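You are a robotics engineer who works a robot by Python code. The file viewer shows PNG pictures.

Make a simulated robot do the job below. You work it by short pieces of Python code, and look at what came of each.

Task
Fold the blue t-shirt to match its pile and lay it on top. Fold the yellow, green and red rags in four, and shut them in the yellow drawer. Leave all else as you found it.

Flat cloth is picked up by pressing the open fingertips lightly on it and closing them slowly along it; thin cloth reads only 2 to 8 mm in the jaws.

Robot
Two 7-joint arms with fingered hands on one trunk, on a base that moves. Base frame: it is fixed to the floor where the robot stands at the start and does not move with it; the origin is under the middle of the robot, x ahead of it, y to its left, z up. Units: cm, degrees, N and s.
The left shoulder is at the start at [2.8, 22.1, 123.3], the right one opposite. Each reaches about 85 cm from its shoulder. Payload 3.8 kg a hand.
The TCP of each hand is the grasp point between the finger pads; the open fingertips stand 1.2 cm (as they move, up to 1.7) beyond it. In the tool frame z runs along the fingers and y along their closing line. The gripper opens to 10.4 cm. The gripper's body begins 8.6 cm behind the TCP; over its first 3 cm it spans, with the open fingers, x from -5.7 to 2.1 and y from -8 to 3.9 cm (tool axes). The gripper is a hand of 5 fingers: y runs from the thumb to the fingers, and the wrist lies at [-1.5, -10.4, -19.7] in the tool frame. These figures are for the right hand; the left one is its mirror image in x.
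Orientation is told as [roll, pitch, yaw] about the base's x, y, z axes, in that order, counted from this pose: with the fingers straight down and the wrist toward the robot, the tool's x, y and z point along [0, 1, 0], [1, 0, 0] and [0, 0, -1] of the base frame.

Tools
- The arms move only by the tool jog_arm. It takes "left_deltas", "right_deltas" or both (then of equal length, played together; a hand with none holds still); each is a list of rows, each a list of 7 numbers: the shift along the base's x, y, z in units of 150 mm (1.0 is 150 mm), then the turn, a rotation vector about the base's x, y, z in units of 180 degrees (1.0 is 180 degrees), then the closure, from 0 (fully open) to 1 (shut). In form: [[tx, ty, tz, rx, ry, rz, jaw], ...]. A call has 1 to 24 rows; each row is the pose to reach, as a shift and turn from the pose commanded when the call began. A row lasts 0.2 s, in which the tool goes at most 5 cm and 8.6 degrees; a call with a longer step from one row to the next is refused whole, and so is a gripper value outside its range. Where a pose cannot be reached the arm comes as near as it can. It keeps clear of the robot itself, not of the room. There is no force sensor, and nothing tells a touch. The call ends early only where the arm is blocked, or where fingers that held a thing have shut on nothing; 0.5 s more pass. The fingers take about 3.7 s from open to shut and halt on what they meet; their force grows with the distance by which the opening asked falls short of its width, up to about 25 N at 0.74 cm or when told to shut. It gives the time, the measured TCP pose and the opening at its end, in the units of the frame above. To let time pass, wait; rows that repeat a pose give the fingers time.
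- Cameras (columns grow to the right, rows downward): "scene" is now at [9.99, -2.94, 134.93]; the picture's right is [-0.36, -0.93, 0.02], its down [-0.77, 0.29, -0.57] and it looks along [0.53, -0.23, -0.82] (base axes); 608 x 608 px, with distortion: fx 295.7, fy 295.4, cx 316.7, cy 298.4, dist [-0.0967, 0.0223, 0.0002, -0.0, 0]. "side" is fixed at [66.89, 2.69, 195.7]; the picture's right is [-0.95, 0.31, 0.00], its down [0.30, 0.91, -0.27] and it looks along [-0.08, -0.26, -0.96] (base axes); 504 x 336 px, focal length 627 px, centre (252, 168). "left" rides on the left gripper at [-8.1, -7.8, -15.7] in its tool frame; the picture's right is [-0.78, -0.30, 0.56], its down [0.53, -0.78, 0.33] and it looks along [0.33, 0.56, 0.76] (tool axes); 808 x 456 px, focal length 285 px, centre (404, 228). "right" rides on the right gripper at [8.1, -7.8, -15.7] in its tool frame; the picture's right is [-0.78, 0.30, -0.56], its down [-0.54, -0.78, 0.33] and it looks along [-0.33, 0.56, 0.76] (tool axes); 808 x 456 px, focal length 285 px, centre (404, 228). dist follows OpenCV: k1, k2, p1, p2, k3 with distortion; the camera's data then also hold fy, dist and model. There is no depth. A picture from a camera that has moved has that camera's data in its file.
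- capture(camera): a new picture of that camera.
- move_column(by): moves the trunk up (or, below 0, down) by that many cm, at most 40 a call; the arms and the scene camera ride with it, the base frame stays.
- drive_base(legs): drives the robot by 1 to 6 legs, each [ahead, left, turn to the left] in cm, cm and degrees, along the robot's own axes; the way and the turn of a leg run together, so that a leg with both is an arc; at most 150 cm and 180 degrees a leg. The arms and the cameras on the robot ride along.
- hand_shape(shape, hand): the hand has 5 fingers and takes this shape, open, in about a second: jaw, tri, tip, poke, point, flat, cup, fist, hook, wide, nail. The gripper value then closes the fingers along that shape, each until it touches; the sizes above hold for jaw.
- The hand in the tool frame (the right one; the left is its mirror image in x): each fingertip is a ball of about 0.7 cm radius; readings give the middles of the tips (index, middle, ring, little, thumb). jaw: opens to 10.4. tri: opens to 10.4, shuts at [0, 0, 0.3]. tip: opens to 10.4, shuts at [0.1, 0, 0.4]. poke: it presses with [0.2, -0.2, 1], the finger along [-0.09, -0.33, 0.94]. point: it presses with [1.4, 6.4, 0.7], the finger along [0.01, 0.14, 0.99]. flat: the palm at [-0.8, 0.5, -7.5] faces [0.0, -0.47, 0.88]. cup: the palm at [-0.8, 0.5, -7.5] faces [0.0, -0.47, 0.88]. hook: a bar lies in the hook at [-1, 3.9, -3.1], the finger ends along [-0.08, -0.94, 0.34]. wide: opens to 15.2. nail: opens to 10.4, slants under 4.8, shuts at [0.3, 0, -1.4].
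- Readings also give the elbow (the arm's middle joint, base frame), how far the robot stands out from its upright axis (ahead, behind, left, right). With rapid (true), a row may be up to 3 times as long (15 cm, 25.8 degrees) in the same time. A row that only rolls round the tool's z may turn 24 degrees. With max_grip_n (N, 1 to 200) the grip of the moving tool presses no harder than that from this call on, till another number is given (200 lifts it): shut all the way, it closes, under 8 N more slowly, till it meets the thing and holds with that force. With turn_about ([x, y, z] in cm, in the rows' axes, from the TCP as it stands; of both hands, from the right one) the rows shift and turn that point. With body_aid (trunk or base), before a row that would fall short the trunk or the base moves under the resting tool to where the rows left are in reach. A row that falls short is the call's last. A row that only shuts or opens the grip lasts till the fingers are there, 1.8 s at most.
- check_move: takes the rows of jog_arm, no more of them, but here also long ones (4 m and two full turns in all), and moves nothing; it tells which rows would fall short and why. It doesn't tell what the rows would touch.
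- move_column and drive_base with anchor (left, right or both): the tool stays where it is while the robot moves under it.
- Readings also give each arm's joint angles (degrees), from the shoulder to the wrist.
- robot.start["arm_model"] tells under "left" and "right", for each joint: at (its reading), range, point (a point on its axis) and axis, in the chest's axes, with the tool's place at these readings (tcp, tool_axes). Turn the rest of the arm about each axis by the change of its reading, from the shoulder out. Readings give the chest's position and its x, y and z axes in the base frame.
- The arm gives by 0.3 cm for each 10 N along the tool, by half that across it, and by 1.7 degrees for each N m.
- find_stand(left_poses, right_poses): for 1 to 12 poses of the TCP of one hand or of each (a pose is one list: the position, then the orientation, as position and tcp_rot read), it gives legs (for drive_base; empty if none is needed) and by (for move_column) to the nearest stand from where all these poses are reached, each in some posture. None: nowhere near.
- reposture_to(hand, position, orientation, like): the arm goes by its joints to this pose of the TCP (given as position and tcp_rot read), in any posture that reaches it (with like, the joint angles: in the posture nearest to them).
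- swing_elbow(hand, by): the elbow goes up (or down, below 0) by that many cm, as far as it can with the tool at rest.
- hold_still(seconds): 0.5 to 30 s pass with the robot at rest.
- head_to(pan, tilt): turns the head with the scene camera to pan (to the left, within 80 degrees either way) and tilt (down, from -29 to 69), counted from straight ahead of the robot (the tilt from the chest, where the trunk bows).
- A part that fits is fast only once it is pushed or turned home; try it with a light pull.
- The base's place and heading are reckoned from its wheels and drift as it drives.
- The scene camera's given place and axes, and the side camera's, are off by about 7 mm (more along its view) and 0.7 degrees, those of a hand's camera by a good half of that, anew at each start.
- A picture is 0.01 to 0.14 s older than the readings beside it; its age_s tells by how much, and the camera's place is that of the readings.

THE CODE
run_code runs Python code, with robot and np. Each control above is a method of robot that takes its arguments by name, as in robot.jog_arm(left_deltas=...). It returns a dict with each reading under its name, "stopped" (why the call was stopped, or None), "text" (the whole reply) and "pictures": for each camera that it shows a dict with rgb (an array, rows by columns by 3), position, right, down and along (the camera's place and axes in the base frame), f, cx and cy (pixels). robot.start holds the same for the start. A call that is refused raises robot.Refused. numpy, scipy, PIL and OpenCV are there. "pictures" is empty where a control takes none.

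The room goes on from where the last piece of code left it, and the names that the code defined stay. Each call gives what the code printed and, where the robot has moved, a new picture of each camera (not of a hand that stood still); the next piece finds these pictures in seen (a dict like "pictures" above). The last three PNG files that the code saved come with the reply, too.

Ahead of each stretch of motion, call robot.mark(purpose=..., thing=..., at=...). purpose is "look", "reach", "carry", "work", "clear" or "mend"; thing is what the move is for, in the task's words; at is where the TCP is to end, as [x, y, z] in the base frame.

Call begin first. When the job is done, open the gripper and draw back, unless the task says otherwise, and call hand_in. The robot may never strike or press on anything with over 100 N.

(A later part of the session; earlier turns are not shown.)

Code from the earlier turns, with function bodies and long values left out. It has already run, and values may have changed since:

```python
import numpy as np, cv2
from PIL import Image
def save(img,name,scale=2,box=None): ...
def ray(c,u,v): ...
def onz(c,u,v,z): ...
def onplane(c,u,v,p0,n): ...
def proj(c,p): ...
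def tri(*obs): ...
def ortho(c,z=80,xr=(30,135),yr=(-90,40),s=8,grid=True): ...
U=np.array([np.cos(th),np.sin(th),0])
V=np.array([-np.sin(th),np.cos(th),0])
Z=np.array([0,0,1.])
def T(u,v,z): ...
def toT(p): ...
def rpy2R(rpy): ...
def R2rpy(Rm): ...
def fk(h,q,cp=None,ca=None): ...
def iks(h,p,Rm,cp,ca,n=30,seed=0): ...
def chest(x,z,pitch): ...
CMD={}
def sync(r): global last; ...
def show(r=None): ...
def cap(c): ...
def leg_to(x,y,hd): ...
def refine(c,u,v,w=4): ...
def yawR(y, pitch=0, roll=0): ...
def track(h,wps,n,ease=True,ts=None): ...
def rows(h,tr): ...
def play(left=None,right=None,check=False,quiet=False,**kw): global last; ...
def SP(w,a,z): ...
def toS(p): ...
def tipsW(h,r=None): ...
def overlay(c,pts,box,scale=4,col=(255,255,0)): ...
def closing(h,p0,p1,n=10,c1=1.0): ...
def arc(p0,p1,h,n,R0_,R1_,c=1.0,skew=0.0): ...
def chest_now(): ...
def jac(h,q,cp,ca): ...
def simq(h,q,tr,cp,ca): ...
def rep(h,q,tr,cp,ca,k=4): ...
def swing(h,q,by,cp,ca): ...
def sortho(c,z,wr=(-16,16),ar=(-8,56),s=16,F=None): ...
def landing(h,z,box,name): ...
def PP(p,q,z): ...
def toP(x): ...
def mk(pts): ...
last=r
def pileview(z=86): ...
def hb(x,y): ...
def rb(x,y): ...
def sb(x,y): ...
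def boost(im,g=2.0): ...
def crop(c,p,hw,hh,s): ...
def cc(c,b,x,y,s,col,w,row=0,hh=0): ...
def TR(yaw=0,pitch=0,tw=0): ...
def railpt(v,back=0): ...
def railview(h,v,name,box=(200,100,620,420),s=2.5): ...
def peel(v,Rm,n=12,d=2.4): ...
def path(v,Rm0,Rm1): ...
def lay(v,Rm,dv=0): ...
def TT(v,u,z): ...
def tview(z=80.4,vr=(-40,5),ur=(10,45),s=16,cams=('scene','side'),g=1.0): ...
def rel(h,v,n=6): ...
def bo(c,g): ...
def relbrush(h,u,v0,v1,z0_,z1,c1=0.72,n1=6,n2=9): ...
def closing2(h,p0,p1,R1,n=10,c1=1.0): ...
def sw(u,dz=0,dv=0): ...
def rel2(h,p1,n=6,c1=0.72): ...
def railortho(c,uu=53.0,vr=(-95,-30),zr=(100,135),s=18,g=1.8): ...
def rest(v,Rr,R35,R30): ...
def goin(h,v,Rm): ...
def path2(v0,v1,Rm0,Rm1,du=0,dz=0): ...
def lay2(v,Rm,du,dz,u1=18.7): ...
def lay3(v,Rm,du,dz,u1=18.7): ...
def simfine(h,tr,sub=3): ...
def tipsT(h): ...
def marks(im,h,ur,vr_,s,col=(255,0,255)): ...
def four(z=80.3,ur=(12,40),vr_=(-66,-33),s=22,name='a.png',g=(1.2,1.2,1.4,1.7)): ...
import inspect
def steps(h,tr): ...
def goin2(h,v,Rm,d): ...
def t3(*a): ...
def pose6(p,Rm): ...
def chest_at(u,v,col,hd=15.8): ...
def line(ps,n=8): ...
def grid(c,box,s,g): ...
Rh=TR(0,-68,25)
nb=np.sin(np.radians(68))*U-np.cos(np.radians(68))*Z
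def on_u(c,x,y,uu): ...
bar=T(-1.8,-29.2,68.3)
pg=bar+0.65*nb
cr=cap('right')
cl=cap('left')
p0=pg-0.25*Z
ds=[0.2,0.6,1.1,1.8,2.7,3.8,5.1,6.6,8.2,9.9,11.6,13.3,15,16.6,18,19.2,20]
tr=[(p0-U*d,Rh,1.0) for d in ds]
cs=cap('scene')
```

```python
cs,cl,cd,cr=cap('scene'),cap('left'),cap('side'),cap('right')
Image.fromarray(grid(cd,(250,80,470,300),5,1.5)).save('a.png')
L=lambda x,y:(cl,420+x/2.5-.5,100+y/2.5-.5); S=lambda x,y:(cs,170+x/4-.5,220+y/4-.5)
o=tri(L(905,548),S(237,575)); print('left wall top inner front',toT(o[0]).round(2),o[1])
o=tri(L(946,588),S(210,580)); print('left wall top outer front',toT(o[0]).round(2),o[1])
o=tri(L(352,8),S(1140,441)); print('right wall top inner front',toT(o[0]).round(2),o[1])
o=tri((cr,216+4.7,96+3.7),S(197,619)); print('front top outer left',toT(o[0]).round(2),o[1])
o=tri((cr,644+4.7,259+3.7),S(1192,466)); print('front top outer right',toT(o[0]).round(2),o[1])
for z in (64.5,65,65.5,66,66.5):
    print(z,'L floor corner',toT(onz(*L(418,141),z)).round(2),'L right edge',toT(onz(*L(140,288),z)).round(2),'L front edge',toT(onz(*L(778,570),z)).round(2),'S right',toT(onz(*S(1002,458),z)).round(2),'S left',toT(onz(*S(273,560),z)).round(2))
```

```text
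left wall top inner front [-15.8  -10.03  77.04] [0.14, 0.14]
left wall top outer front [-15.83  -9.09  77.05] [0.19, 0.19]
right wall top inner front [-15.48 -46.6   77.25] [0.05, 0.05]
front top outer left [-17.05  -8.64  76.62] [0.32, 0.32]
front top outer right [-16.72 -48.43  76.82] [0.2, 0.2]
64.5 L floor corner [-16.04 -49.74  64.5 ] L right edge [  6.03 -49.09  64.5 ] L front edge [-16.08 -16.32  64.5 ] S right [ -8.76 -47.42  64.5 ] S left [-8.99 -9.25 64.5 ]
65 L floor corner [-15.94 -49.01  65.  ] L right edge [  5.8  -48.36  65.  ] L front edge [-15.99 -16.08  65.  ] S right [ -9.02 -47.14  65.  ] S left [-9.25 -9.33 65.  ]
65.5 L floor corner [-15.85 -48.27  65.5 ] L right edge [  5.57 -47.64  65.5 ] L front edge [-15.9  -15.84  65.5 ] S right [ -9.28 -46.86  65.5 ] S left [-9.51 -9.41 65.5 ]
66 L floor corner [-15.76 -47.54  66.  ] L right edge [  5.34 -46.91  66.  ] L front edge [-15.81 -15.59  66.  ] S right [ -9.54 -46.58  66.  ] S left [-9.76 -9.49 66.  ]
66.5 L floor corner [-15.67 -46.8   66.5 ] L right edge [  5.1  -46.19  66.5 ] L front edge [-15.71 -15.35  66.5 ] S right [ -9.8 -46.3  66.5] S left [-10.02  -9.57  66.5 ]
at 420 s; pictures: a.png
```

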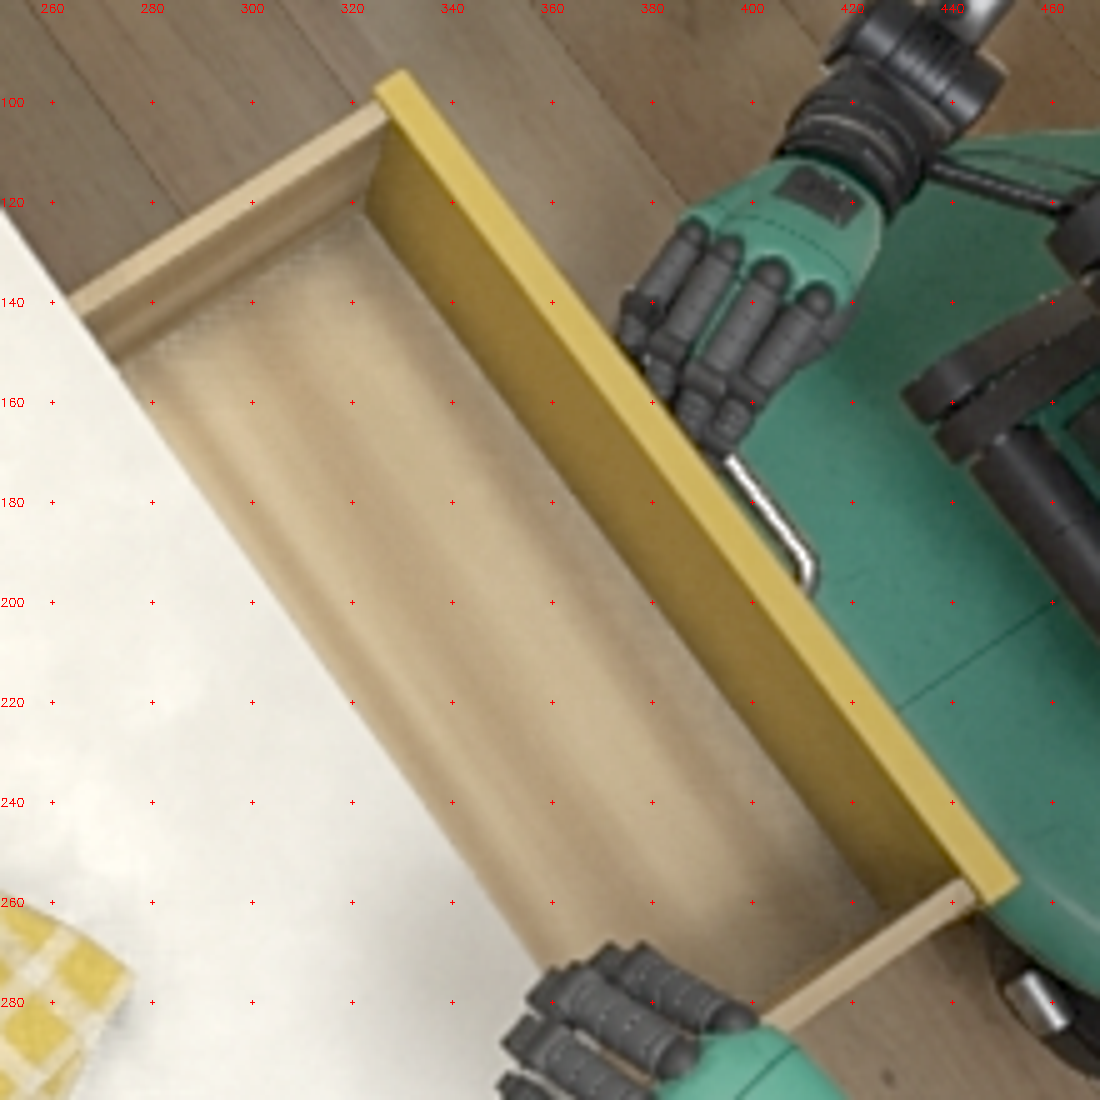

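```python
cp,ca=chest_now()
Rh2=TR(0,-66,28)
pe=p0-27*U
pull=[(p0-U*d,Rh,1.0) for d in (20.5,21.4,22.6,23.9,25.1,26.1,26.7,27)]
sv=list(CMD['right']); CMD['right']=list(pull[-1])
rel=[(pe+0.4*U*s,Rh,1-0.3*s) for s in (0.25,0.5,0.75,1)]
CMD['right']=list(rel[-1])
out=track('right',[(pe-2.6*U-2*V+1.2*Z,TR(0,-64,30),0.7),(pe-3*U-8*V+6*Z,TR(0,-60,30),0.7),(T(-24,-46,84),TR(10,-40,20),0.65),(T(-5,-36,90),TR(10,-20,5),0.6),(T(12,-18,88),TR(4,-6),0.6),(T(16,-11,85),TR(2,-4),0.6)],40)
CMD['right']=sv
print(steps('right',pull+rel+out))
rep('right',last['right_joint angles'],pull+rel+out,cp,ca,3)
play(None,pull+rel+out[:12],check=True)
play(None,pull+rel+out,check=True)
```

```text
(np.float64(2.99), np.float64(3.33))
   right 0 [-34, 14, -8, 107, -5, 50, 17] elbT [-67. -45.  85.] wrT [-42. -39.  65.] res 0.0
   right 3 [-39, 14, -8, 108, -5, 54, 16] elbT [-69. -45.  86.] wrT [-45. -39.  65.] res 0.0
   right 6 [-43, 14, -8, 108, -6, 57, 15] elbT [-70. -45.  88.] wrT [-48. -39.  65.] res 0.0
   right 9 [-43, 14, -8, 108, -6, 57, 15] elbT [-70. -45.  88.] wrT [-48. -39.  65.] res 0.0
   right 12 [-45, 15, -7, 109, -5, 57, 16] elbT [-71. -46.  89.] wrT [-49. -40.  65.] res 0.0
   right 15 [-52, 21, -3, 115, -3, 57, 21] elbT [-72. -49.  92.] wrT [-50. -43.  68.] res 0.0
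   right 18 [-61, 25, 7, 123, 2, 55, 26] elbT [-73. -51.  96.] wrT [-51. -48.  72.] res 0.0
   right 21 [-64, 9, 27, 134, -25, 49, 62] elbT [-75. -44.  97.] wrT [-49. -52.  80.] res 0.0
   right 24 [-64, 16, 44, 142, -33, 38, 89] elbT [-74. -48.  98.] wrT [-44. -57.  88.] res 0.3
   right 27 [-64, 34, 55, 142, -42, 26, 114] elbT [-70. -57. 100.] wrT [-38. -59.  93.] res 2.2
   right 30 [-64, 55, 63, 142, -80, 17, 164] elbT [-62. -64. 102.] wrT [-30. -56.  98.] res 4.2
   right 33 [-64, 60, 65, 142, -80, 16, 164] elbT [-60. -65. 102.] wrT [-28. -54.  99.] res 11.8
   right 36 [-58, 91, 68, 119, -68, 15, 164] elbT [-45. -67. 106.] wrT [-15. -54. 104.] res 17.2
   right 39 [-19, 143, 14, 114, -24, -8, 170] elbT [-32. -55. 124.] wrT [-10. -43. 104.] res 9.8
   right 42 [-32, 143, 25, 102, -26, -1, 170] elbT [-29. -55. 121.] wrT [ -5. -41. 103.] res 13.8
   right 45 [-42, 143, 36, 93, -29, 4, 170] elbT [-26. -54. 117.] wrT [ -1. -40. 102.] res 17.6
   right 48 [-51, 143, 44, 88, -33, 5, 170] elbT [-25. -54. 114.] wrT [  0. -39. 100.] res 20.4
   right 51 [-58, 143, 49, 86, -35, 4, 170] elbT [-24. -54. 112.] wrT [  1. -38.  97.] res 22.6
right hand would fall short: row 8 (row 8: the arm would meet the robot's body; short by 0.3 cm and 0.0 degrees; another posture of the arm reaches the last pose; with body_aid the robot looks for a place from which the rows are in reach)
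right fingertips at the last pose, as now bent (base frame): [[26.8, -37.7, 81.2], [27.2, -38.9, 80.7], [28.3, -40.2, 80.4], [29.2, -41.7, 81.3], [26.0, -38.4, 80.3]]
right hand would fall short: row 4, 13, 14, 15, 16, 17, 18, 19, 20, 21, 22, 23, 24 (row 4: the arm would meet the robot's body; short by 0.4 cm and 0.0 degrees; another posture of the arm reaches the last pose; with body_aid the robot looks for a place from which the rows are in reach)
right fingertips at the last pose, as now bent (base frame): [[59.8, 5.6, 84.6], [59.8, 4.2, 84.7], [60.4, 2.6, 84.8], [61.6, 1.4, 86.0], [58.7, 4.9, 84.7]]
at 420 s; pictures: scene, side
```

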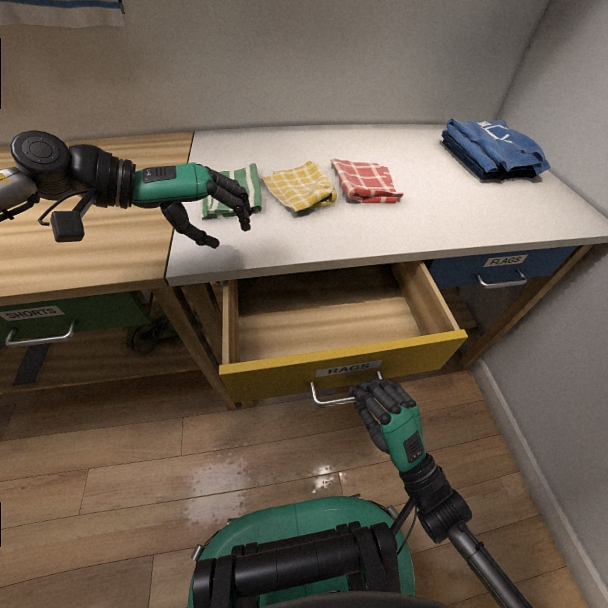

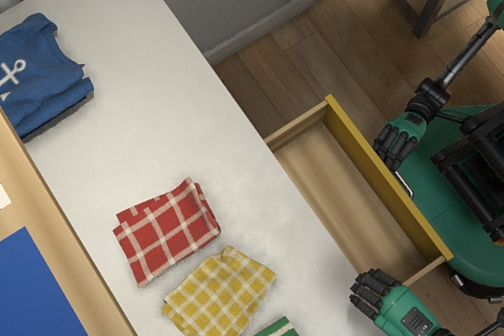

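```python
pe=p0-26.3*U
pull=[(p0-U*d,Rh,1.0) for d in (20.5,21.4,22.6,23.8,24.8,25.6,26.1,26.3)]
sv=list(CMD['right']); CMD['right']=list(pull[-1])
rel=[(pe+0.4*U*s,Rh,1-0.3*s) for s in (0.25,0.5,0.75,1)]
CMD['right']=list(rel[-1])
# hand model: sample points in tool frame (right hand) with radii
HP=[((0.6,2.6,0.4),.8),((-2.8,2.7,0),.8),((-4.2,2.9,-1.2),.8),((0,-2.8,.3),.8),((0.8,4.6,-3.5),1.1),((-4.6,4.2,-4.5),1.1),((0.8,3,-8),1.5),((-4.5,3,-8.5),1.4),((0,-5,-4),1.1),((0.3,-6,-8.5),2),((-1.5,-4,-13),3.6),((-1.5,-10.4,-19.7),5),((8.1,-7.8,-15.7),2.8),((4,-9,-17.5),1.5)]
def boxd(p,lo,hi): 
    d=np.maximum(np.maximum(np.array(lo)-p,p-np.array(hi)),0); return np.linalg.norm(d)
def clear(tr,fu,h='right',skip=()):
    B={'front':((fu-1.7,-48.6,64.4),(fu,-8.4,77.1)),'lw':((fu,-10.05,65),(5,-9,77.1)),'rw':((fu,-47.6,65),(5,-46.5,77.1)),'floor':((fu,-47.6,65),(5,-9,66.2)),'top':((0,-100,77.5),(59,60,80.1)),'bar':((fu-5.9,-34.7,68.3),(fu-1.7,-21.7,69.7)),'blue':((-2.4,-92,64),(5,-52,77))}
    out=[]
    for p,Rm,_ in tr:
        best=(99,None,None)
        for i,(c,rad) in enumerate(HP):
            c=np.array(c,float); 
            if h=='left': c[0]*=-1
            w=toT(p+Rm@c)
            for k,(lo,hi) in B.items():
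                if k in skip: continue
                d=boxd(w,lo,hi)-rad
                if d<best[0]: best=(round(d,1),k,i)
        out.append(best)
    return out
out=track('right',[(pe-2.8*U-2.2*V+1.0*Z,TR(0,-66,28),0.7),(T(-31,-43,71),TR(0,-66,18),0.7),(T(-25,-56,78),TR(0,-55,2),0.66),(T(-11,-54,85),TR(3,-32,0),0.62),(T(6,-36,88),TR(5,-14),0.6),(T(16,-11,85),TR(2,-4),0.6)],44)
CMD['right']=sv
print(steps('right',pull+rel+out))
rep('right',last['right_joint angles'],pull+rel+out,cp,ca,3)
print([(i,)+tuple(c) for i,c in enumerate(clear(out,-22.0)) if c[0]<4])
play(None,pull+rel+out[:12],check=True)
play(None,pull+rel+out,check=True)
```

```text
(np.float64(3.11), np.float64(4.13))
   right 0 [-34, 14, -8, 107, -5, 50, 17] elbT [-67. -45.  85.] wrT [-42. -39.  65.] res 0.0
   right 3 [-39, 14, -8, 108, -5, 53, 16] elbT [-69. -45.  86.] wrT [-45. -39.  65.] res 0.0
   right 6 [-42, 14, -8, 108, -5, 56, 15] elbT [-70. -45.  88.] wrT [-47. -39.  65.] res 0.0
   right 9 [-42, 14, -8, 108, -5, 56, 15] elbT [-70. -45.  88.] wrT [-47. -39.  65.] res 0.0
   right 12 [-44, 15, -7, 109, -5, 57, 16] elbT [-70. -45.  89.] wrT [-48. -40.  65.] res 0.0
   right 15 [-50, 18, -3, 112, -3, 59, 19] elbT [-72. -47.  91.] wrT [-50. -43.  67.] res 0.0
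   right 18 [-55, 19, 5, 113, 1, 61, 20] elbT [-72. -48.  93.] wrT [-52. -47.  68.] res 0.0
   right 21 [-59, 19, 14, 115, 6, 60, 22] elbT [-73. -48.  95.] wrT [-52. -52.  70.] res 0.0
   right 24 [-64, 20, 26, 122, 12, 49, 25] elbT [-74. -49.  98.] wrT [-50. -57.  76.] res 0.0
   right 27 [-64, 20, 37, 131, 14, 29, 29] elbT [-74. -50.  98.] wrT [-46. -58.  82.] res 0.0
   right 30 [-62, 36, 49, 140, 21, -1, 37] elbT [-69. -57.  99.] wrT [-37. -58.  91.] res 0.0
   right 33 [-58, 59, 58, 139, 31, -25, 45] elbT [-60. -65. 100.] wrT [-28. -56.  97.] res 0.0
   right 36 [-50, 82, 55, 132, 33, -39, 58] elbT [-49. -68. 104.] wrT [-20. -51. 101.] res 0.0
   right 39 [-49, 107, 56, 122, 41, -45, 69] elbT [-37. -65. 109.] wrT [-13. -44. 103.] res 0.0
   right 42 [-51, 126, 60, 111, 51, -48, 72] elbT [-30. -60. 112.] wrT [ -8. -37. 105.] res 0.0
   right 45 [-55, 141, 63, 100, 57, -51, 74] elbT [-25. -55. 113.] wrT [ -4. -30. 105.] res 0.0
   right 48 [-64, 145, 74, 95, 55, -55, 71] elbT [-23. -53. 110.] wrT [ -3. -27. 105.] res 3.0
   right 51 [-64, 145, 74, 96, 56, -52, 73] elbT [-23. -53. 110.] wrT [ -3. -27. 105.] res 8.1
   right 54 [-64, 145, 73, 97, 55, -50, 75] elbT [-23. -53. 110.] wrT [ -4. -27. 104.] res 12.3
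   right 55 [-64, 145, 73, 97, 55, -49, 76] elbT [-23. -53. 110.] wrT [ -4. -27. 104.] res 13.4
[(0, np.float64(-0.4), 'bar', 1), (1, np.float64(-0.1), 'bar', 1), (2, np.float64(0.3), 'bar', 1), (3, np.float64(0.8), 'bar', 1), (4, np.float64(2.0), 'bar', 0), (5, np.float64(2.5), 'bar', 0), (6, np.float64(3.8), 'bar', 0), (11, np.float64(3.6), 'front', 0), (12, np.float64(3.6), 'front', 0), (42, np.float64(3.9), 'top', 3), (43, np.float64(3.6), 'top', 3)]
every row is in reach
right fingertips at the last pose, as now bent (base frame): [[26.3, -44.1, 74.0], [26.5, -45.4, 73.6], [27.2, -47.0, 73.6], [27.4, -48.7, 74.7], [25.7, -44.7, 72.9]]
right hand would fall short: row 21, 22, 23, 24 (row 21: joint 1, 2 at its end (1 is at the shoulder); short by 2.4 cm and 1.0 degrees; another posture of the arm reaches the last pose; with body_aid the robot looks for a place from which the rows are in reach)
right fingertips at the last pose, as now bent (base frame): [[59.8, 5.6, 84.6], [59.8, 4.2, 84.7], [60.4, 2.6, 84.8], [61.6, 1.4, 86.0], [58.7, 4.9, 84.7]]
at 420 s; pictures: scene, side
```

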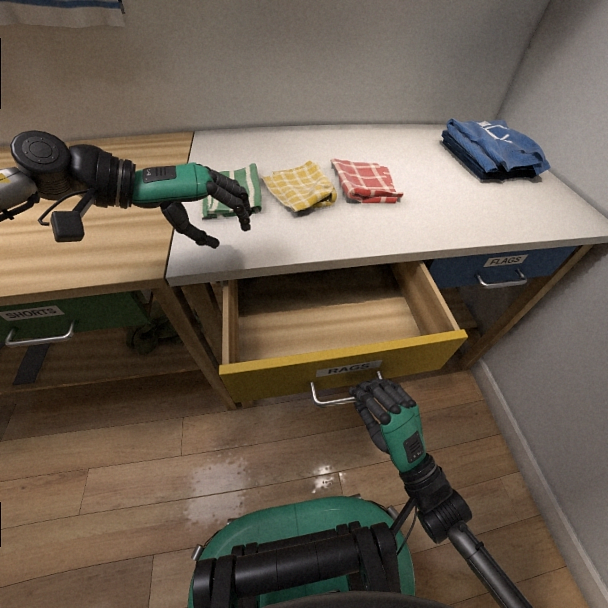

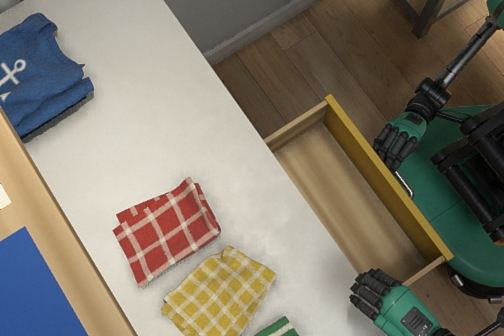

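```python
sv=list(CMD['right']); CMD['right']=list(rel[-1])
out=track('right',[(pe-2.8*U-2.2*V+1.0*Z,TR(0,-66,28),0.7),(T(-31,-43,69.5),TR(0,-66,15),0.7),(T(-26,-57,69.5),TR(0,-62,0),0.66),(T(-11,-60,71),TR(0,-50,-5),0.66),(T(-6,-56,84),TR(3,-35,0),0.62),(T(6,-42,88),TR(5,-16),0.6),(T(16,-11,85),TR(2,-4),0.6)],48)
CMD['right']=sv
print(steps('right',pull+rel+out))
rep('right',last['right_joint angles'],pull+rel+out,cp,ca,3)
print([(i,float(c[0]),c[1],c[2]) for i,c in enumerate(clear(out,-22.0)) if c[0]<4])
play(None,pull+rel+out,check=True)
```

```text
(np.float64(3.7), np.float64(3.36))
   right 0 [-34, 14, -8, 107, -5, 50, 17] elbT [-67. -45.  85.] wrT [-42. -39.  65.] res 0.0
   right 3 [-39, 14, -8, 108, -5, 53, 16] elbT [-69. -45.  86.] wrT [-45. -39.  65.] res 0.0
   right 6 [-42, 14, -8, 108, -5, 56, 15] elbT [-70. -45.  88.] wrT [-47. -39.  65.] res 0.0
   right 9 [-42, 14, -8, 108, -5, 56, 15] elbT [-70. -45.  88.] wrT [-47. -39.  65.] res 0.0
   right 12 [-44, 15, -7, 109, -5, 57, 16] elbT [-70. -45.  89.] wrT [-48. -40.  65.] res 0.0
   right 15 [-50, 18, -3, 112, -3, 59, 18] elbT [-72. -47.  91.] wrT [-50. -43.  66.] res 0.0
   right 18 [-54, 17, 4, 112, 1, 61, 18] elbT [-73. -47.  93.] wrT [-52. -47.  67.] res 0.0
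   right 21 [-55, 17, 12, 110, 6, 61, 19] elbT [-73. -47.  93.] wrT [-52. -51.  68.] res 0.0
   right 24 [-53, 19, 20, 107, 10, 57, 21] elbT [-72. -49.  93.] wrT [-51. -57.  69.] res 0.0
   right 27 [-47, 20, 24, 109, 13, 44, 20] elbT [-70. -49.  91.] wrT [-46. -59.  70.] res 0.0
   right 30 [-35, 26, 24, 110, 14, 22, 19] elbT [-65. -52.  87.] wrT [-36. -60.  74.] res 0.0
   right 33 [-32, 35, 26, 117, 18, 3, 23] elbT [-63. -56.  88.] wrT [-31. -60.  80.] res 0.0
   right 36 [-40, 54, 41, 129, 31, -18, 32] elbT [-59. -63.  95.] wrT [-27. -59.  93.] res 0.0
   right 39 [-28, 75, 35, 127, 36, -34, 45] elbT [-50. -67. 100.] wrT [-20. -55.  99.] res 0.0
   right 42 [-28, 111, 32, 117, 42, -34, 72] elbT [-38. -65. 113.] wrT [-12. -48. 103.] res 0.0
   right 45 [-35, 130, 39, 110, 52, -36, 78] elbT [-31. -59. 117.] wrT [ -7. -40. 105.] res 0.0
   right 48 [-41, 144, 44, 101, 60, -39, 81] elbT [-26. -54. 118.] wrT [ -4. -33. 105.] res 0.0
   right 51 [-64, 145, 74, 93, 56, -56, 69] elbT [-23. -53. 110.] wrT [ -2. -28. 105.] res 1.2
   right 54 [-64, 145, 74, 95, 56, -53, 72] elbT [-23. -53. 110.] wrT [ -3. -27. 105.] res 6.5
   right 57 [-64, 145, 73, 97, 55, -50, 75] elbT [-23. -53. 110.] wrT [ -4. -27. 105.] res 11.0
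   right 59 [-64, 145, 73, 97, 55, -49, 76] elbT [-23. -53. 110.] wrT [ -4. -27. 104.] res 13.5
[(0, -0.3, 'bar', 1), (1, 0.0, 'bar', 1), (2, 0.3, 'bar', 1), (3, 0.7, 'bar', 1), (4, 1.7, 'bar', 0), (5, 2.1, 'bar', 0), (6, 3.5, 'bar', 0), (19, 2.4, 'front', 12), (20, 1.0, 'front', 12), (21, 0.7, 'front', 12), (22, 3.4, 'blue', 0), (46, 3.9, 'top', 3), (47, 3.6, 'top', 3)]
right hand would fall short: row 22, 23, 24 (row 22: joint 1, 2 at its end (1 is at the shoulder); short by 6.3 cm and 2.0 degrees; another posture of the arm reaches the last pose; with body_aid the robot looks for a place from which the rows are in reach)
right fingertips at the last pose, as now bent (base frame): [[59.8, 5.6, 84.6], [59.8, 4.2, 84.7], [60.4, 2.6, 84.8], [61.6, 1.4, 86.0], [58.7, 4.9, 84.7]]
at 420 s; pictures: scene, side
```

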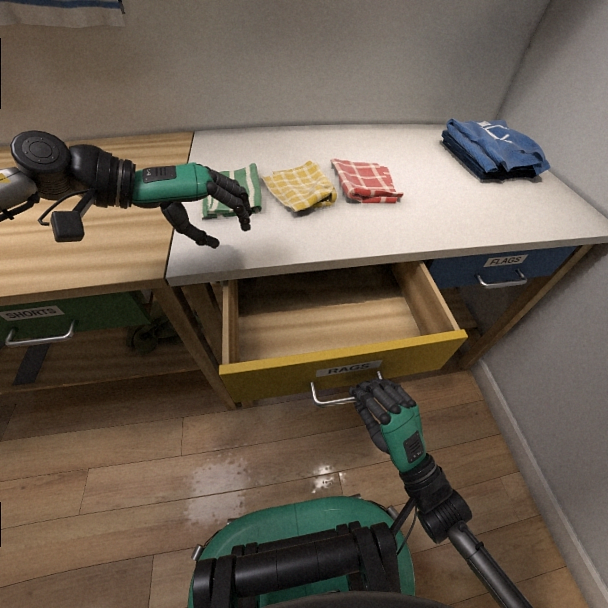

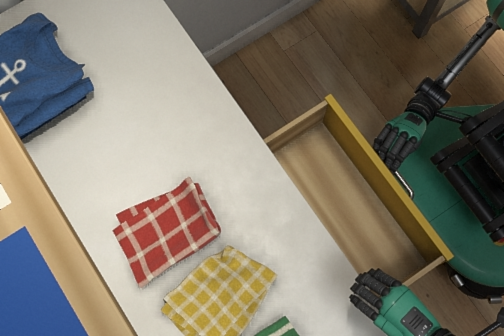

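```python
sv=list(CMD['right']); CMD['right']=list(rel[-1])
wp=[(pe-2.8*U-2.2*V+1.0*Z,TR(0,-69,28),0.7),(T(-31,-35,77),TR(0,-86,24),0.7),(T(-25,-38,85),TR(0,-94,14),0.66),(T(-13,-39,87.5),TR(0,-82,8),0.66),(T(-3,-38,88),TR(2,-54,5),0.62),(T(7,-30,88),TR(4,-22),0.6),(T(16,-11,85),TR(2,-4),0.6)]
out=track('right',wp,44)
CMD['right']=sv
print(steps('right',pull+rel+out))
rep('right',last['right_joint angles'],pull+rel+out,cp,ca,3)
print([(i,float(c[0]),c[1],c[2]) for i,c in enumerate(clear(out,-22.0)) if c[0]<4])
play(None,pull+rel+out[:12],check=True)
play(None,pull+rel+out,check=True)
```

```text
(np.float64(2.77), np.float64(4.55))
   right 0 [-34, 14, -8, 107, -5, 50, 17] elbT [-67. -45.  85.] wrT [-42. -39.  65.] res 0.0
   right 3 [-39, 14, -8, 108, -5, 53, 16] elbT [-69. -45.  86.] wrT [-45. -39.  65.] res 0.0
   right 6 [-42, 14, -8, 108, -5, 56, 15] elbT [-70. -45.  88.] wrT [-47. -39.  65.] res 0.0
   right 9 [-42, 14, -8, 108, -5, 56, 15] elbT [-70. -45.  88.] wrT [-47. -39.  65.] res 0.0
   right 12 [-43, 15, -7, 108, -5, 58, 16] elbT [-70. -45.  88.] wrT [-48. -40.  65.] res 0.0
   right 15 [-47, 18, -4, 108, -4, 65, 17] elbT [-71. -47.  90.] wrT [-50. -42.  65.] res 0.0
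   right 18 [-49, 17, -1, 112, -3, 72, 15] elbT [-72. -47.  91.] wrT [-50. -44.  66.] res 0.0
   right 21 [-52, 16, 3, 118, -1, 75, 13] elbT [-72. -46.  92.] wrT [-49. -44.  69.] res 0.0
   right 24 [-49, 13, 6, 126, 2, 68, 11] elbT [-72. -45.  90.] wrT [-44. -44.  73.] res 0.0
   right 27 [-41, 12, 7, 132, 4, 49, 11] elbT [-70. -45.  87.] wrT [-38. -44.  77.] res 0.0
   right 30 [-30, 12, 7, 135, 6, 25, 10] elbT [-65. -45.  83.] wrT [-33. -43.  81.] res 0.0
   right 33 [-19, 15, 7, 139, 7, -3, 11] elbT [-61. -46.  81.] wrT [-29. -43.  87.] res 0.0
   right 36 [-3, 17, 3, 138, 8, -31, 13] elbT [-54. -47.  78.] wrT [-24. -42.  92.] res 0.0
   right 39 [16, 15, -4, 131, 6, -56, 13] elbT [-44. -46.  78.] wrT [-18. -39.  97.] res 0.0
   right 42 [34, 11, -12, 120, 3, -74, 14] elbT [-35. -43.  80.] wrT [-12. -34. 101.] res 0.0
   right 45 [46, 5, -18, 107, 0, -82, 16] elbT [-30. -40.  82.] wrT [ -7. -29. 103.] res 0.0
   right 48 [54, -2, -21, 93, -3, -83, 19] elbT [-27. -36.  85.] wrT [ -3. -24. 104.] res 0.0
   right 51 [62, -9, -23, 77, -5, -81, 23] elbT [-25. -33.  89.] wrT [  1. -19. 104.] res 0.0
   right 54 [70, -15, -24, 60, -6, -78, 27] elbT [-23. -30.  92.] wrT [  4. -14. 104.] res 0.0
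   right 55 [73, -17, -24, 54, -6, -77, 28] elbT [-23. -29.  94.] wrT [  4. -13. 104.] res 0.0
[(0, -0.5, 'bar', 1), (1, -0.2, 'bar', 1), (2, 0.3, 'bar', 1), (3, 1.1, 'bar', 1), (4, 2.4, 'bar', 1), (5, 2.5, 'bar', 3), (6, 2.7, 'bar', 3), (7, 3.6, 'bar', 3), (13, 3.9, 'front', 8), (14, 3.3, 'front', 8), (15, 3.4, 'front', 9), (16, 2.9, 'front', 9), (17, 3.5, 'front', 9), (42, 3.8, 'top', 3), (43, 3.6, 'top', 3)]
every row is in reach
right fingertips at the last pose, as now bent (base frame): [[24.4, -31.5, 83.7], [24.9, -32.7, 83.3], [25.8, -34.2, 83.4], [25.6, -36.1, 84.2], [24.4, -31.9, 82.4]]
every row is in reach
right fingertips at the last pose, as now bent (base frame): [[59.8, 5.6, 84.6], [59.8, 4.2, 84.7], [60.4, 2.6, 84.8], [61.6, 1.4, 86.0], [58.7, 4.9, 84.7]]
at 420 s; pictures: scene, side
```

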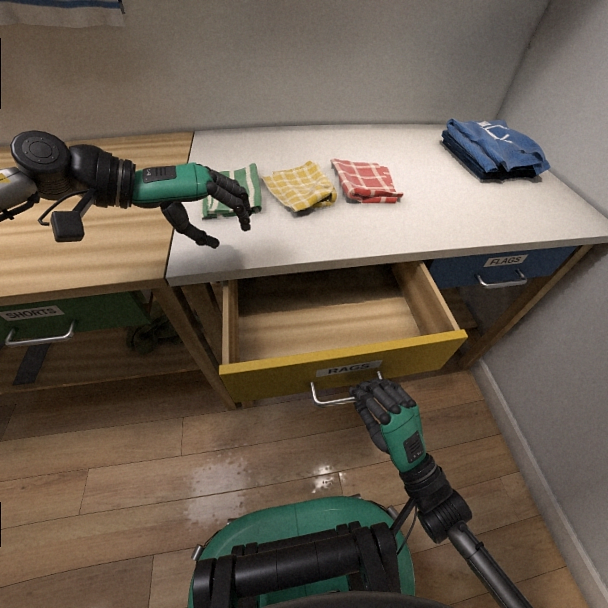

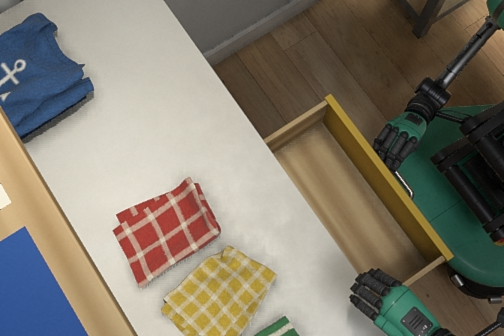

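```python
r=play(None,pull)
cs=cap('scene'); save(bo(cs,1.5)['rgb'],'a.png',4,(170,220,500,480))
```

```text
stopped: None t 422.2 base [-8.8, -19.22, 15.6] out [63.0, 37.0, 50.0, 36.0] chest [-4.72, -18.24, 106.82] pitch 14.4 trunk [-14.6, 31.0]
  left p [44.54, 0.15, 87.88] T [  0.7 -11.9  87.9] rot [0.0, -26.2, -63.9] w 4.12 q [89, 49, -78, 93, -51, 45, 122] elbT [-27.  26. 101.]
  right p [22.73, -23.94, 67.75] T [-26.8 -29.1  67.8] rot [22.0, -68.4, 18.4] w 0.28 q [-41, 14, -8, 108, -6, 56, 14] elbT [-70. -45.  87.]
  err right [ 0.64  0.24 -0.06] tips [[0.49, 0.68, 0.31], [-1.1, 0.24, -0.02], [-2.79, 0.29, 0.0], [-4.19, 1.32, -1.2], [-0.07, -0.46, 0.16]]
at 422 s; pictures: scene, right, side, a.png
```

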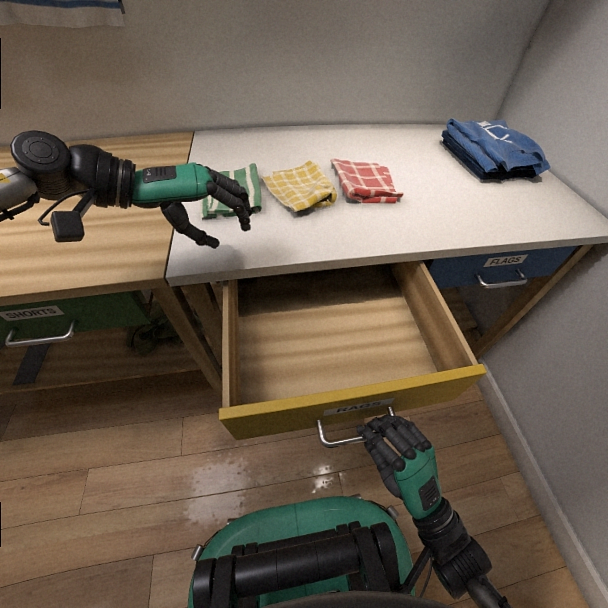

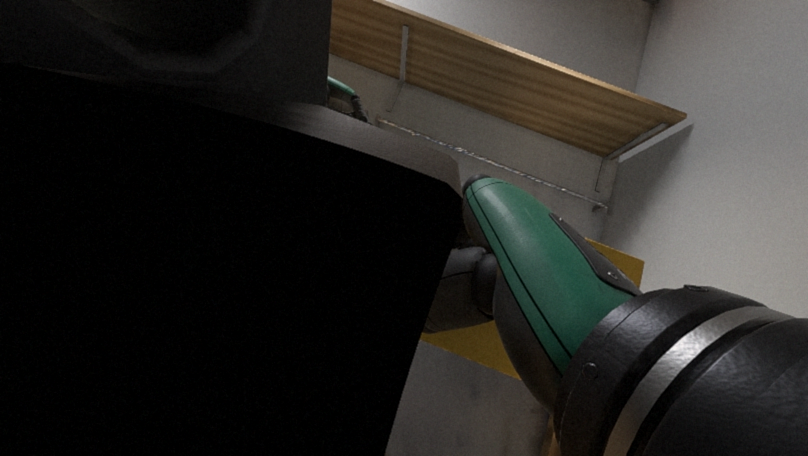

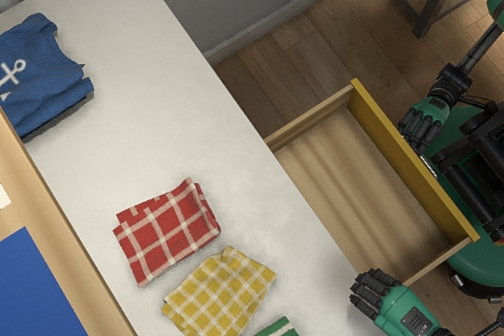

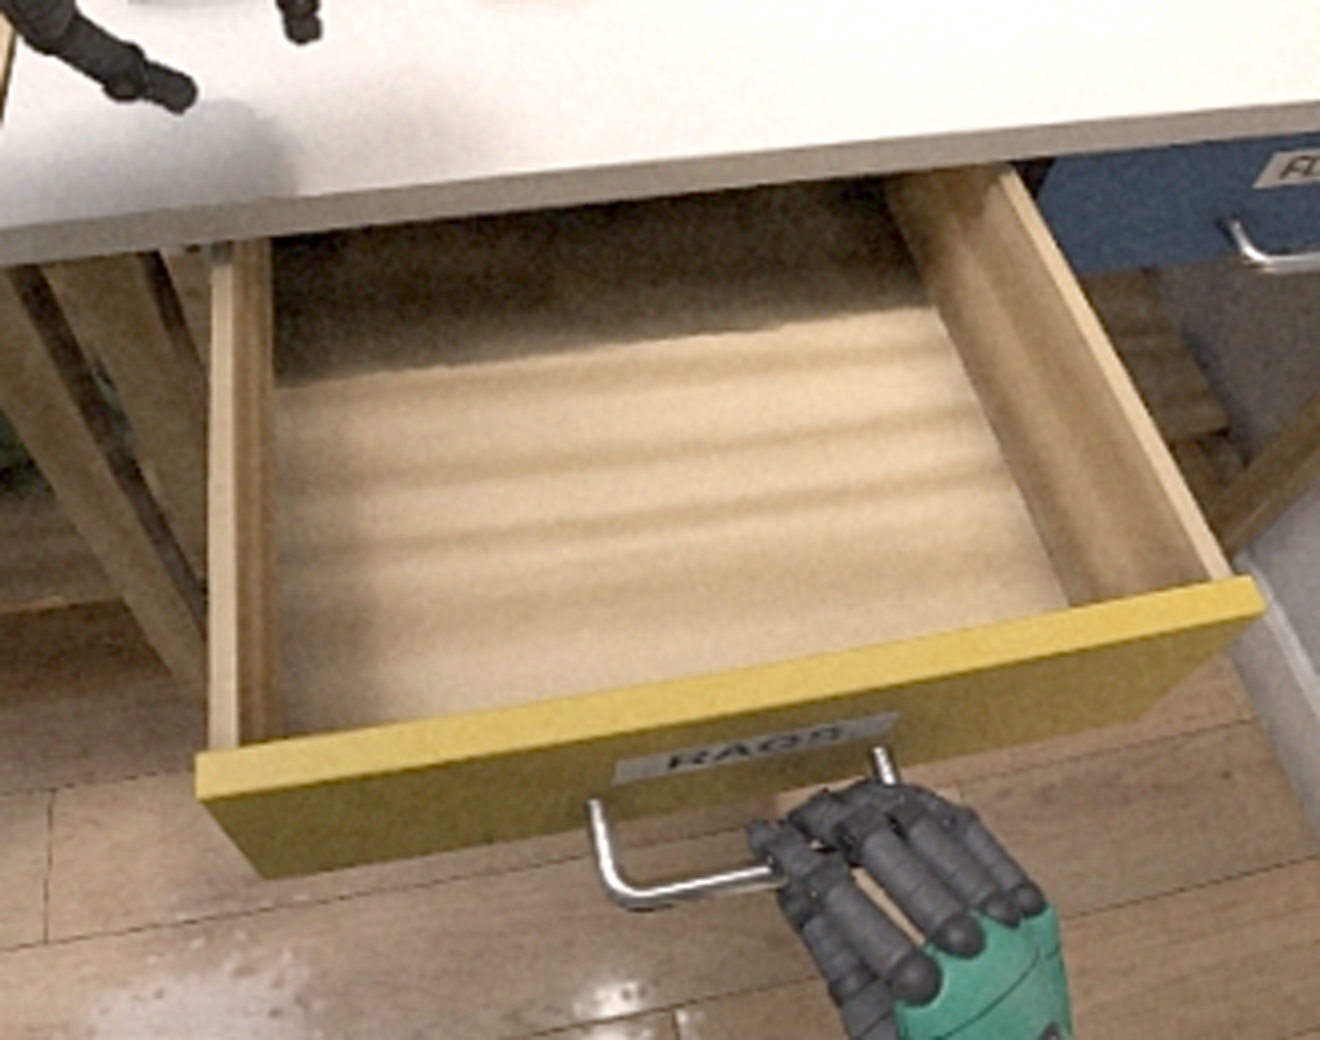

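```python
cp,ca=chest_now()
pe=CMD['right'][0].copy()
rel=[(pe+(0.5*U-0.3*V)*s,Rh,1-0.3*s) for s in (0.25,0.5,0.75,1)]+[(pe+0.5*U-0.3*V,Rh,0.68)]
sv=list(CMD['right']); CMD['right']=list(rel[-1])
wp=[(pe-2.8*U-2.4*V+1.0*Z,TR(0,-69,28),0.68),(T(-31,-35,77.5),TR(0,-86,24),0.68),(T(-25,-38,86),TR(0,-94,14),0.66),(T(-13,-38.5,88.5),TR(0,-82,8),0.64),(T(-3,-37,89),TR(2,-54,5),0.6),(T(3,-33,89),TR(3,-36),0.6)]
out=track('right',wp,34)
CMD['right']=sv
trr=rel+out
trl=[tuple(CMD['left'])]*20+track('left',[(T(-2,11,93),TR(-72,-22),0.6)],19)
print(steps('right',trr),steps('left',trl))
rep('right',last['right_joint angles'],trr,cp,ca,4); rep('left',last['left_joint angles'],trl[20:],cp,ca,6)
print([(i,float(c[0]),c[1],c[2]) for i,c in enumerate(clear(out,-22.0)) if c[0]<4])
play(trl[:20],trr[:20],check=True); play(trl,trr,check=True)
```

```text
(np.float64(2.64), np.float64(3.96)) (np.float64(1.55), np.float64(0.58))
   right 0 [-42, 14, -8, 108, -5, 56, 15] elbT [-70. -45.  88.] wrT [-47. -39.  65.] res 0.0
   right 4 [-42, 14, -7, 108, -5, 56, 15] elbT [-70. -45.  88.] wrT [-47. -39.  65.] res 0.0
   right 8 [-47, 18, -4, 108, -4, 64, 17] elbT [-71. -47.  90.] wrT [-50. -43.  65.] res 0.0
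   right 12 [-51, 17, 1, 114, -2, 73, 15] elbT [-72. -47.  91.] wrT [-49. -44.  67.] res 0.0
   right 16 [-53, 14, 5, 125, 1, 71, 12] elbT [-73. -46.  92.] wrT [-46. -44.  73.] res 0.0
   right 20 [-44, 12, 8, 133, 4, 52, 11] elbT [-71. -45.  89.] wrT [-40. -44.  77.] res 0.0
   right 24 [-29, 11, 6, 137, 6, 23, 9] elbT [-65. -44.  83.] wrT [-33. -43.  82.] res 0.0
   right 28 [-16, 14, 5, 141, 7, -9, 10] elbT [-60. -45.  80.] wrT [-28. -42.  88.] res 0.0
   right 32 [1, 13, 1, 139, 6, -38, 11] elbT [-52. -45.  78.] wrT [-23. -40.  94.] res 0.0
   right 36 [16, 10, -6, 133, 1, -57, 11] elbT [-44. -43.  77.] wrT [-19. -37.  97.] res 0.0
   right 38 [22, 9, -8, 130, -1, -64, 11] elbT [-41. -42.  78.] wrT [-17. -36.  99.] res 0.0
   left 0 [89, 51, -77, 94, -51, 46, 122] elbT [-28.  27. 101.] wrT [ -1.   7. 101.] res 0.0
   left 6 [89, 61, -75, 97, -47, 51, 120] elbT [-31.  30. 102.] wrT [ -3.  13. 103.] res 0.0
   left 12 [90, 71, -73, 96, -43, 59, 117] elbT [-36.  33. 104.] wrT [ -5.  22. 106.] res 0.0
   left 18 [91, 76, -71, 92, -41, 65, 114] elbT [-38.  34. 104.] wrT [ -6.  28. 107.] res 0.0
[(0, -0.5, 'bar', 1), (1, -0.2, 'bar', 1), (2, 0.2, 'bar', 1), (3, 0.9, 'bar', 1), (4, 2.2, 'bar', 1), (5, 2.5, 'bar', 3), (6, 2.6, 'bar', 3), (7, 3.6, 'bar', 3)]
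every row is in reach
left fingertips at the last pose, as now bent (base frame): [[45.1, -2.6, 88.9], [46.6, -1.9, 88.9], [48.1, -1.0, 89.2], [49.3, 0.0, 90.4], [43.4, 2.2, 86.5]]
right fingertips at the last pose, as now bent (base frame): [[29.1, -31.2, 87.3], [29.6, -32.8, 86.8], [30.4, -34.3, 86.9], [30.1, -36.0, 87.7], [29.2, -31.8, 86.1]]
every row is in reach
left fingertips at the last pose, as now bent (base frame): [[36.8, 18.8, 93.5], [38.2, 19.7, 93.5], [39.6, 20.8, 93.8], [40.7, 21.9, 95.0], [34.4, 23.5, 91.5]]
right fingertips at the last pose, as now bent (base frame): [[53.1, -18.9, 89.0], [53.1, -20.6, 88.9], [53.7, -22.2, 89.0], [54.3, -23.5, 90.4], [52.3, -19.7, 88.4]]
at 422 s; pictures: scene, side
```

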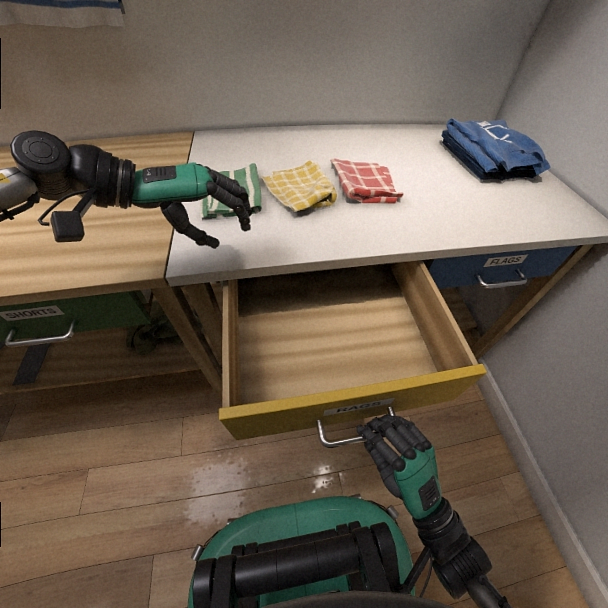

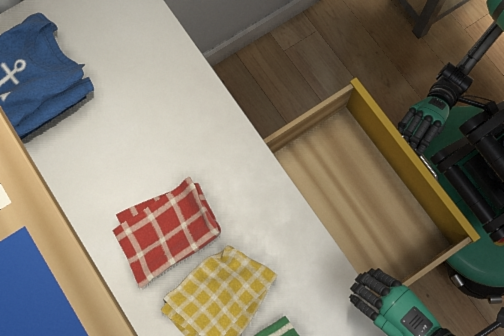

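```python
robot.mark(purpose='clear',thing='yellow drawer',at=[float(x) for x in trr[19][0]])
r=play(None,trr[:20],quiet=True)
print(r['stopped'],toT(r['right_position']).round(1))
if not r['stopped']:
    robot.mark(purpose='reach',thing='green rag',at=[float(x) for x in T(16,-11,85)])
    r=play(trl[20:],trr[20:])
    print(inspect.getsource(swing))
```

```text
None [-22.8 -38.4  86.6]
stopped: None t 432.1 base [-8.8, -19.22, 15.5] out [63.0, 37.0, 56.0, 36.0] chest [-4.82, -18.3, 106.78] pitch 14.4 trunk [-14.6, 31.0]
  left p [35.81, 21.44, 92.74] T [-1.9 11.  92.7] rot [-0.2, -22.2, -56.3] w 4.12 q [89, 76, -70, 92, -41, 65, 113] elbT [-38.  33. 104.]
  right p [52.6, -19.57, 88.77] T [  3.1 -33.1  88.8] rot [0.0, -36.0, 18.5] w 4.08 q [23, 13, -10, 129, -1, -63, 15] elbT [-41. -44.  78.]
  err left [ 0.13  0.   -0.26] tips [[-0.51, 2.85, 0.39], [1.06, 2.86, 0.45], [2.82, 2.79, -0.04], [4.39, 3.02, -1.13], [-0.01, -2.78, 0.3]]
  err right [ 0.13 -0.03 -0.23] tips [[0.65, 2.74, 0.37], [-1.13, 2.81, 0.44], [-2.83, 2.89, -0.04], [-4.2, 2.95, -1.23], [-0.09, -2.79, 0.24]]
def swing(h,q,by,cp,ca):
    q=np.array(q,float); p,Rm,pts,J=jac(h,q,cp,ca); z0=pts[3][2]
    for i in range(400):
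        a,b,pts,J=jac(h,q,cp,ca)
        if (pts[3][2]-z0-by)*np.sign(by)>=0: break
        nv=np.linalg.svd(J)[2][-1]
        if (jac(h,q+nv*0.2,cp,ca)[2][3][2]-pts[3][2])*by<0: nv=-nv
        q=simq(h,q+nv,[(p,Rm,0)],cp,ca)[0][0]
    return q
at 432 s; pictures: scene, right, left, side
```

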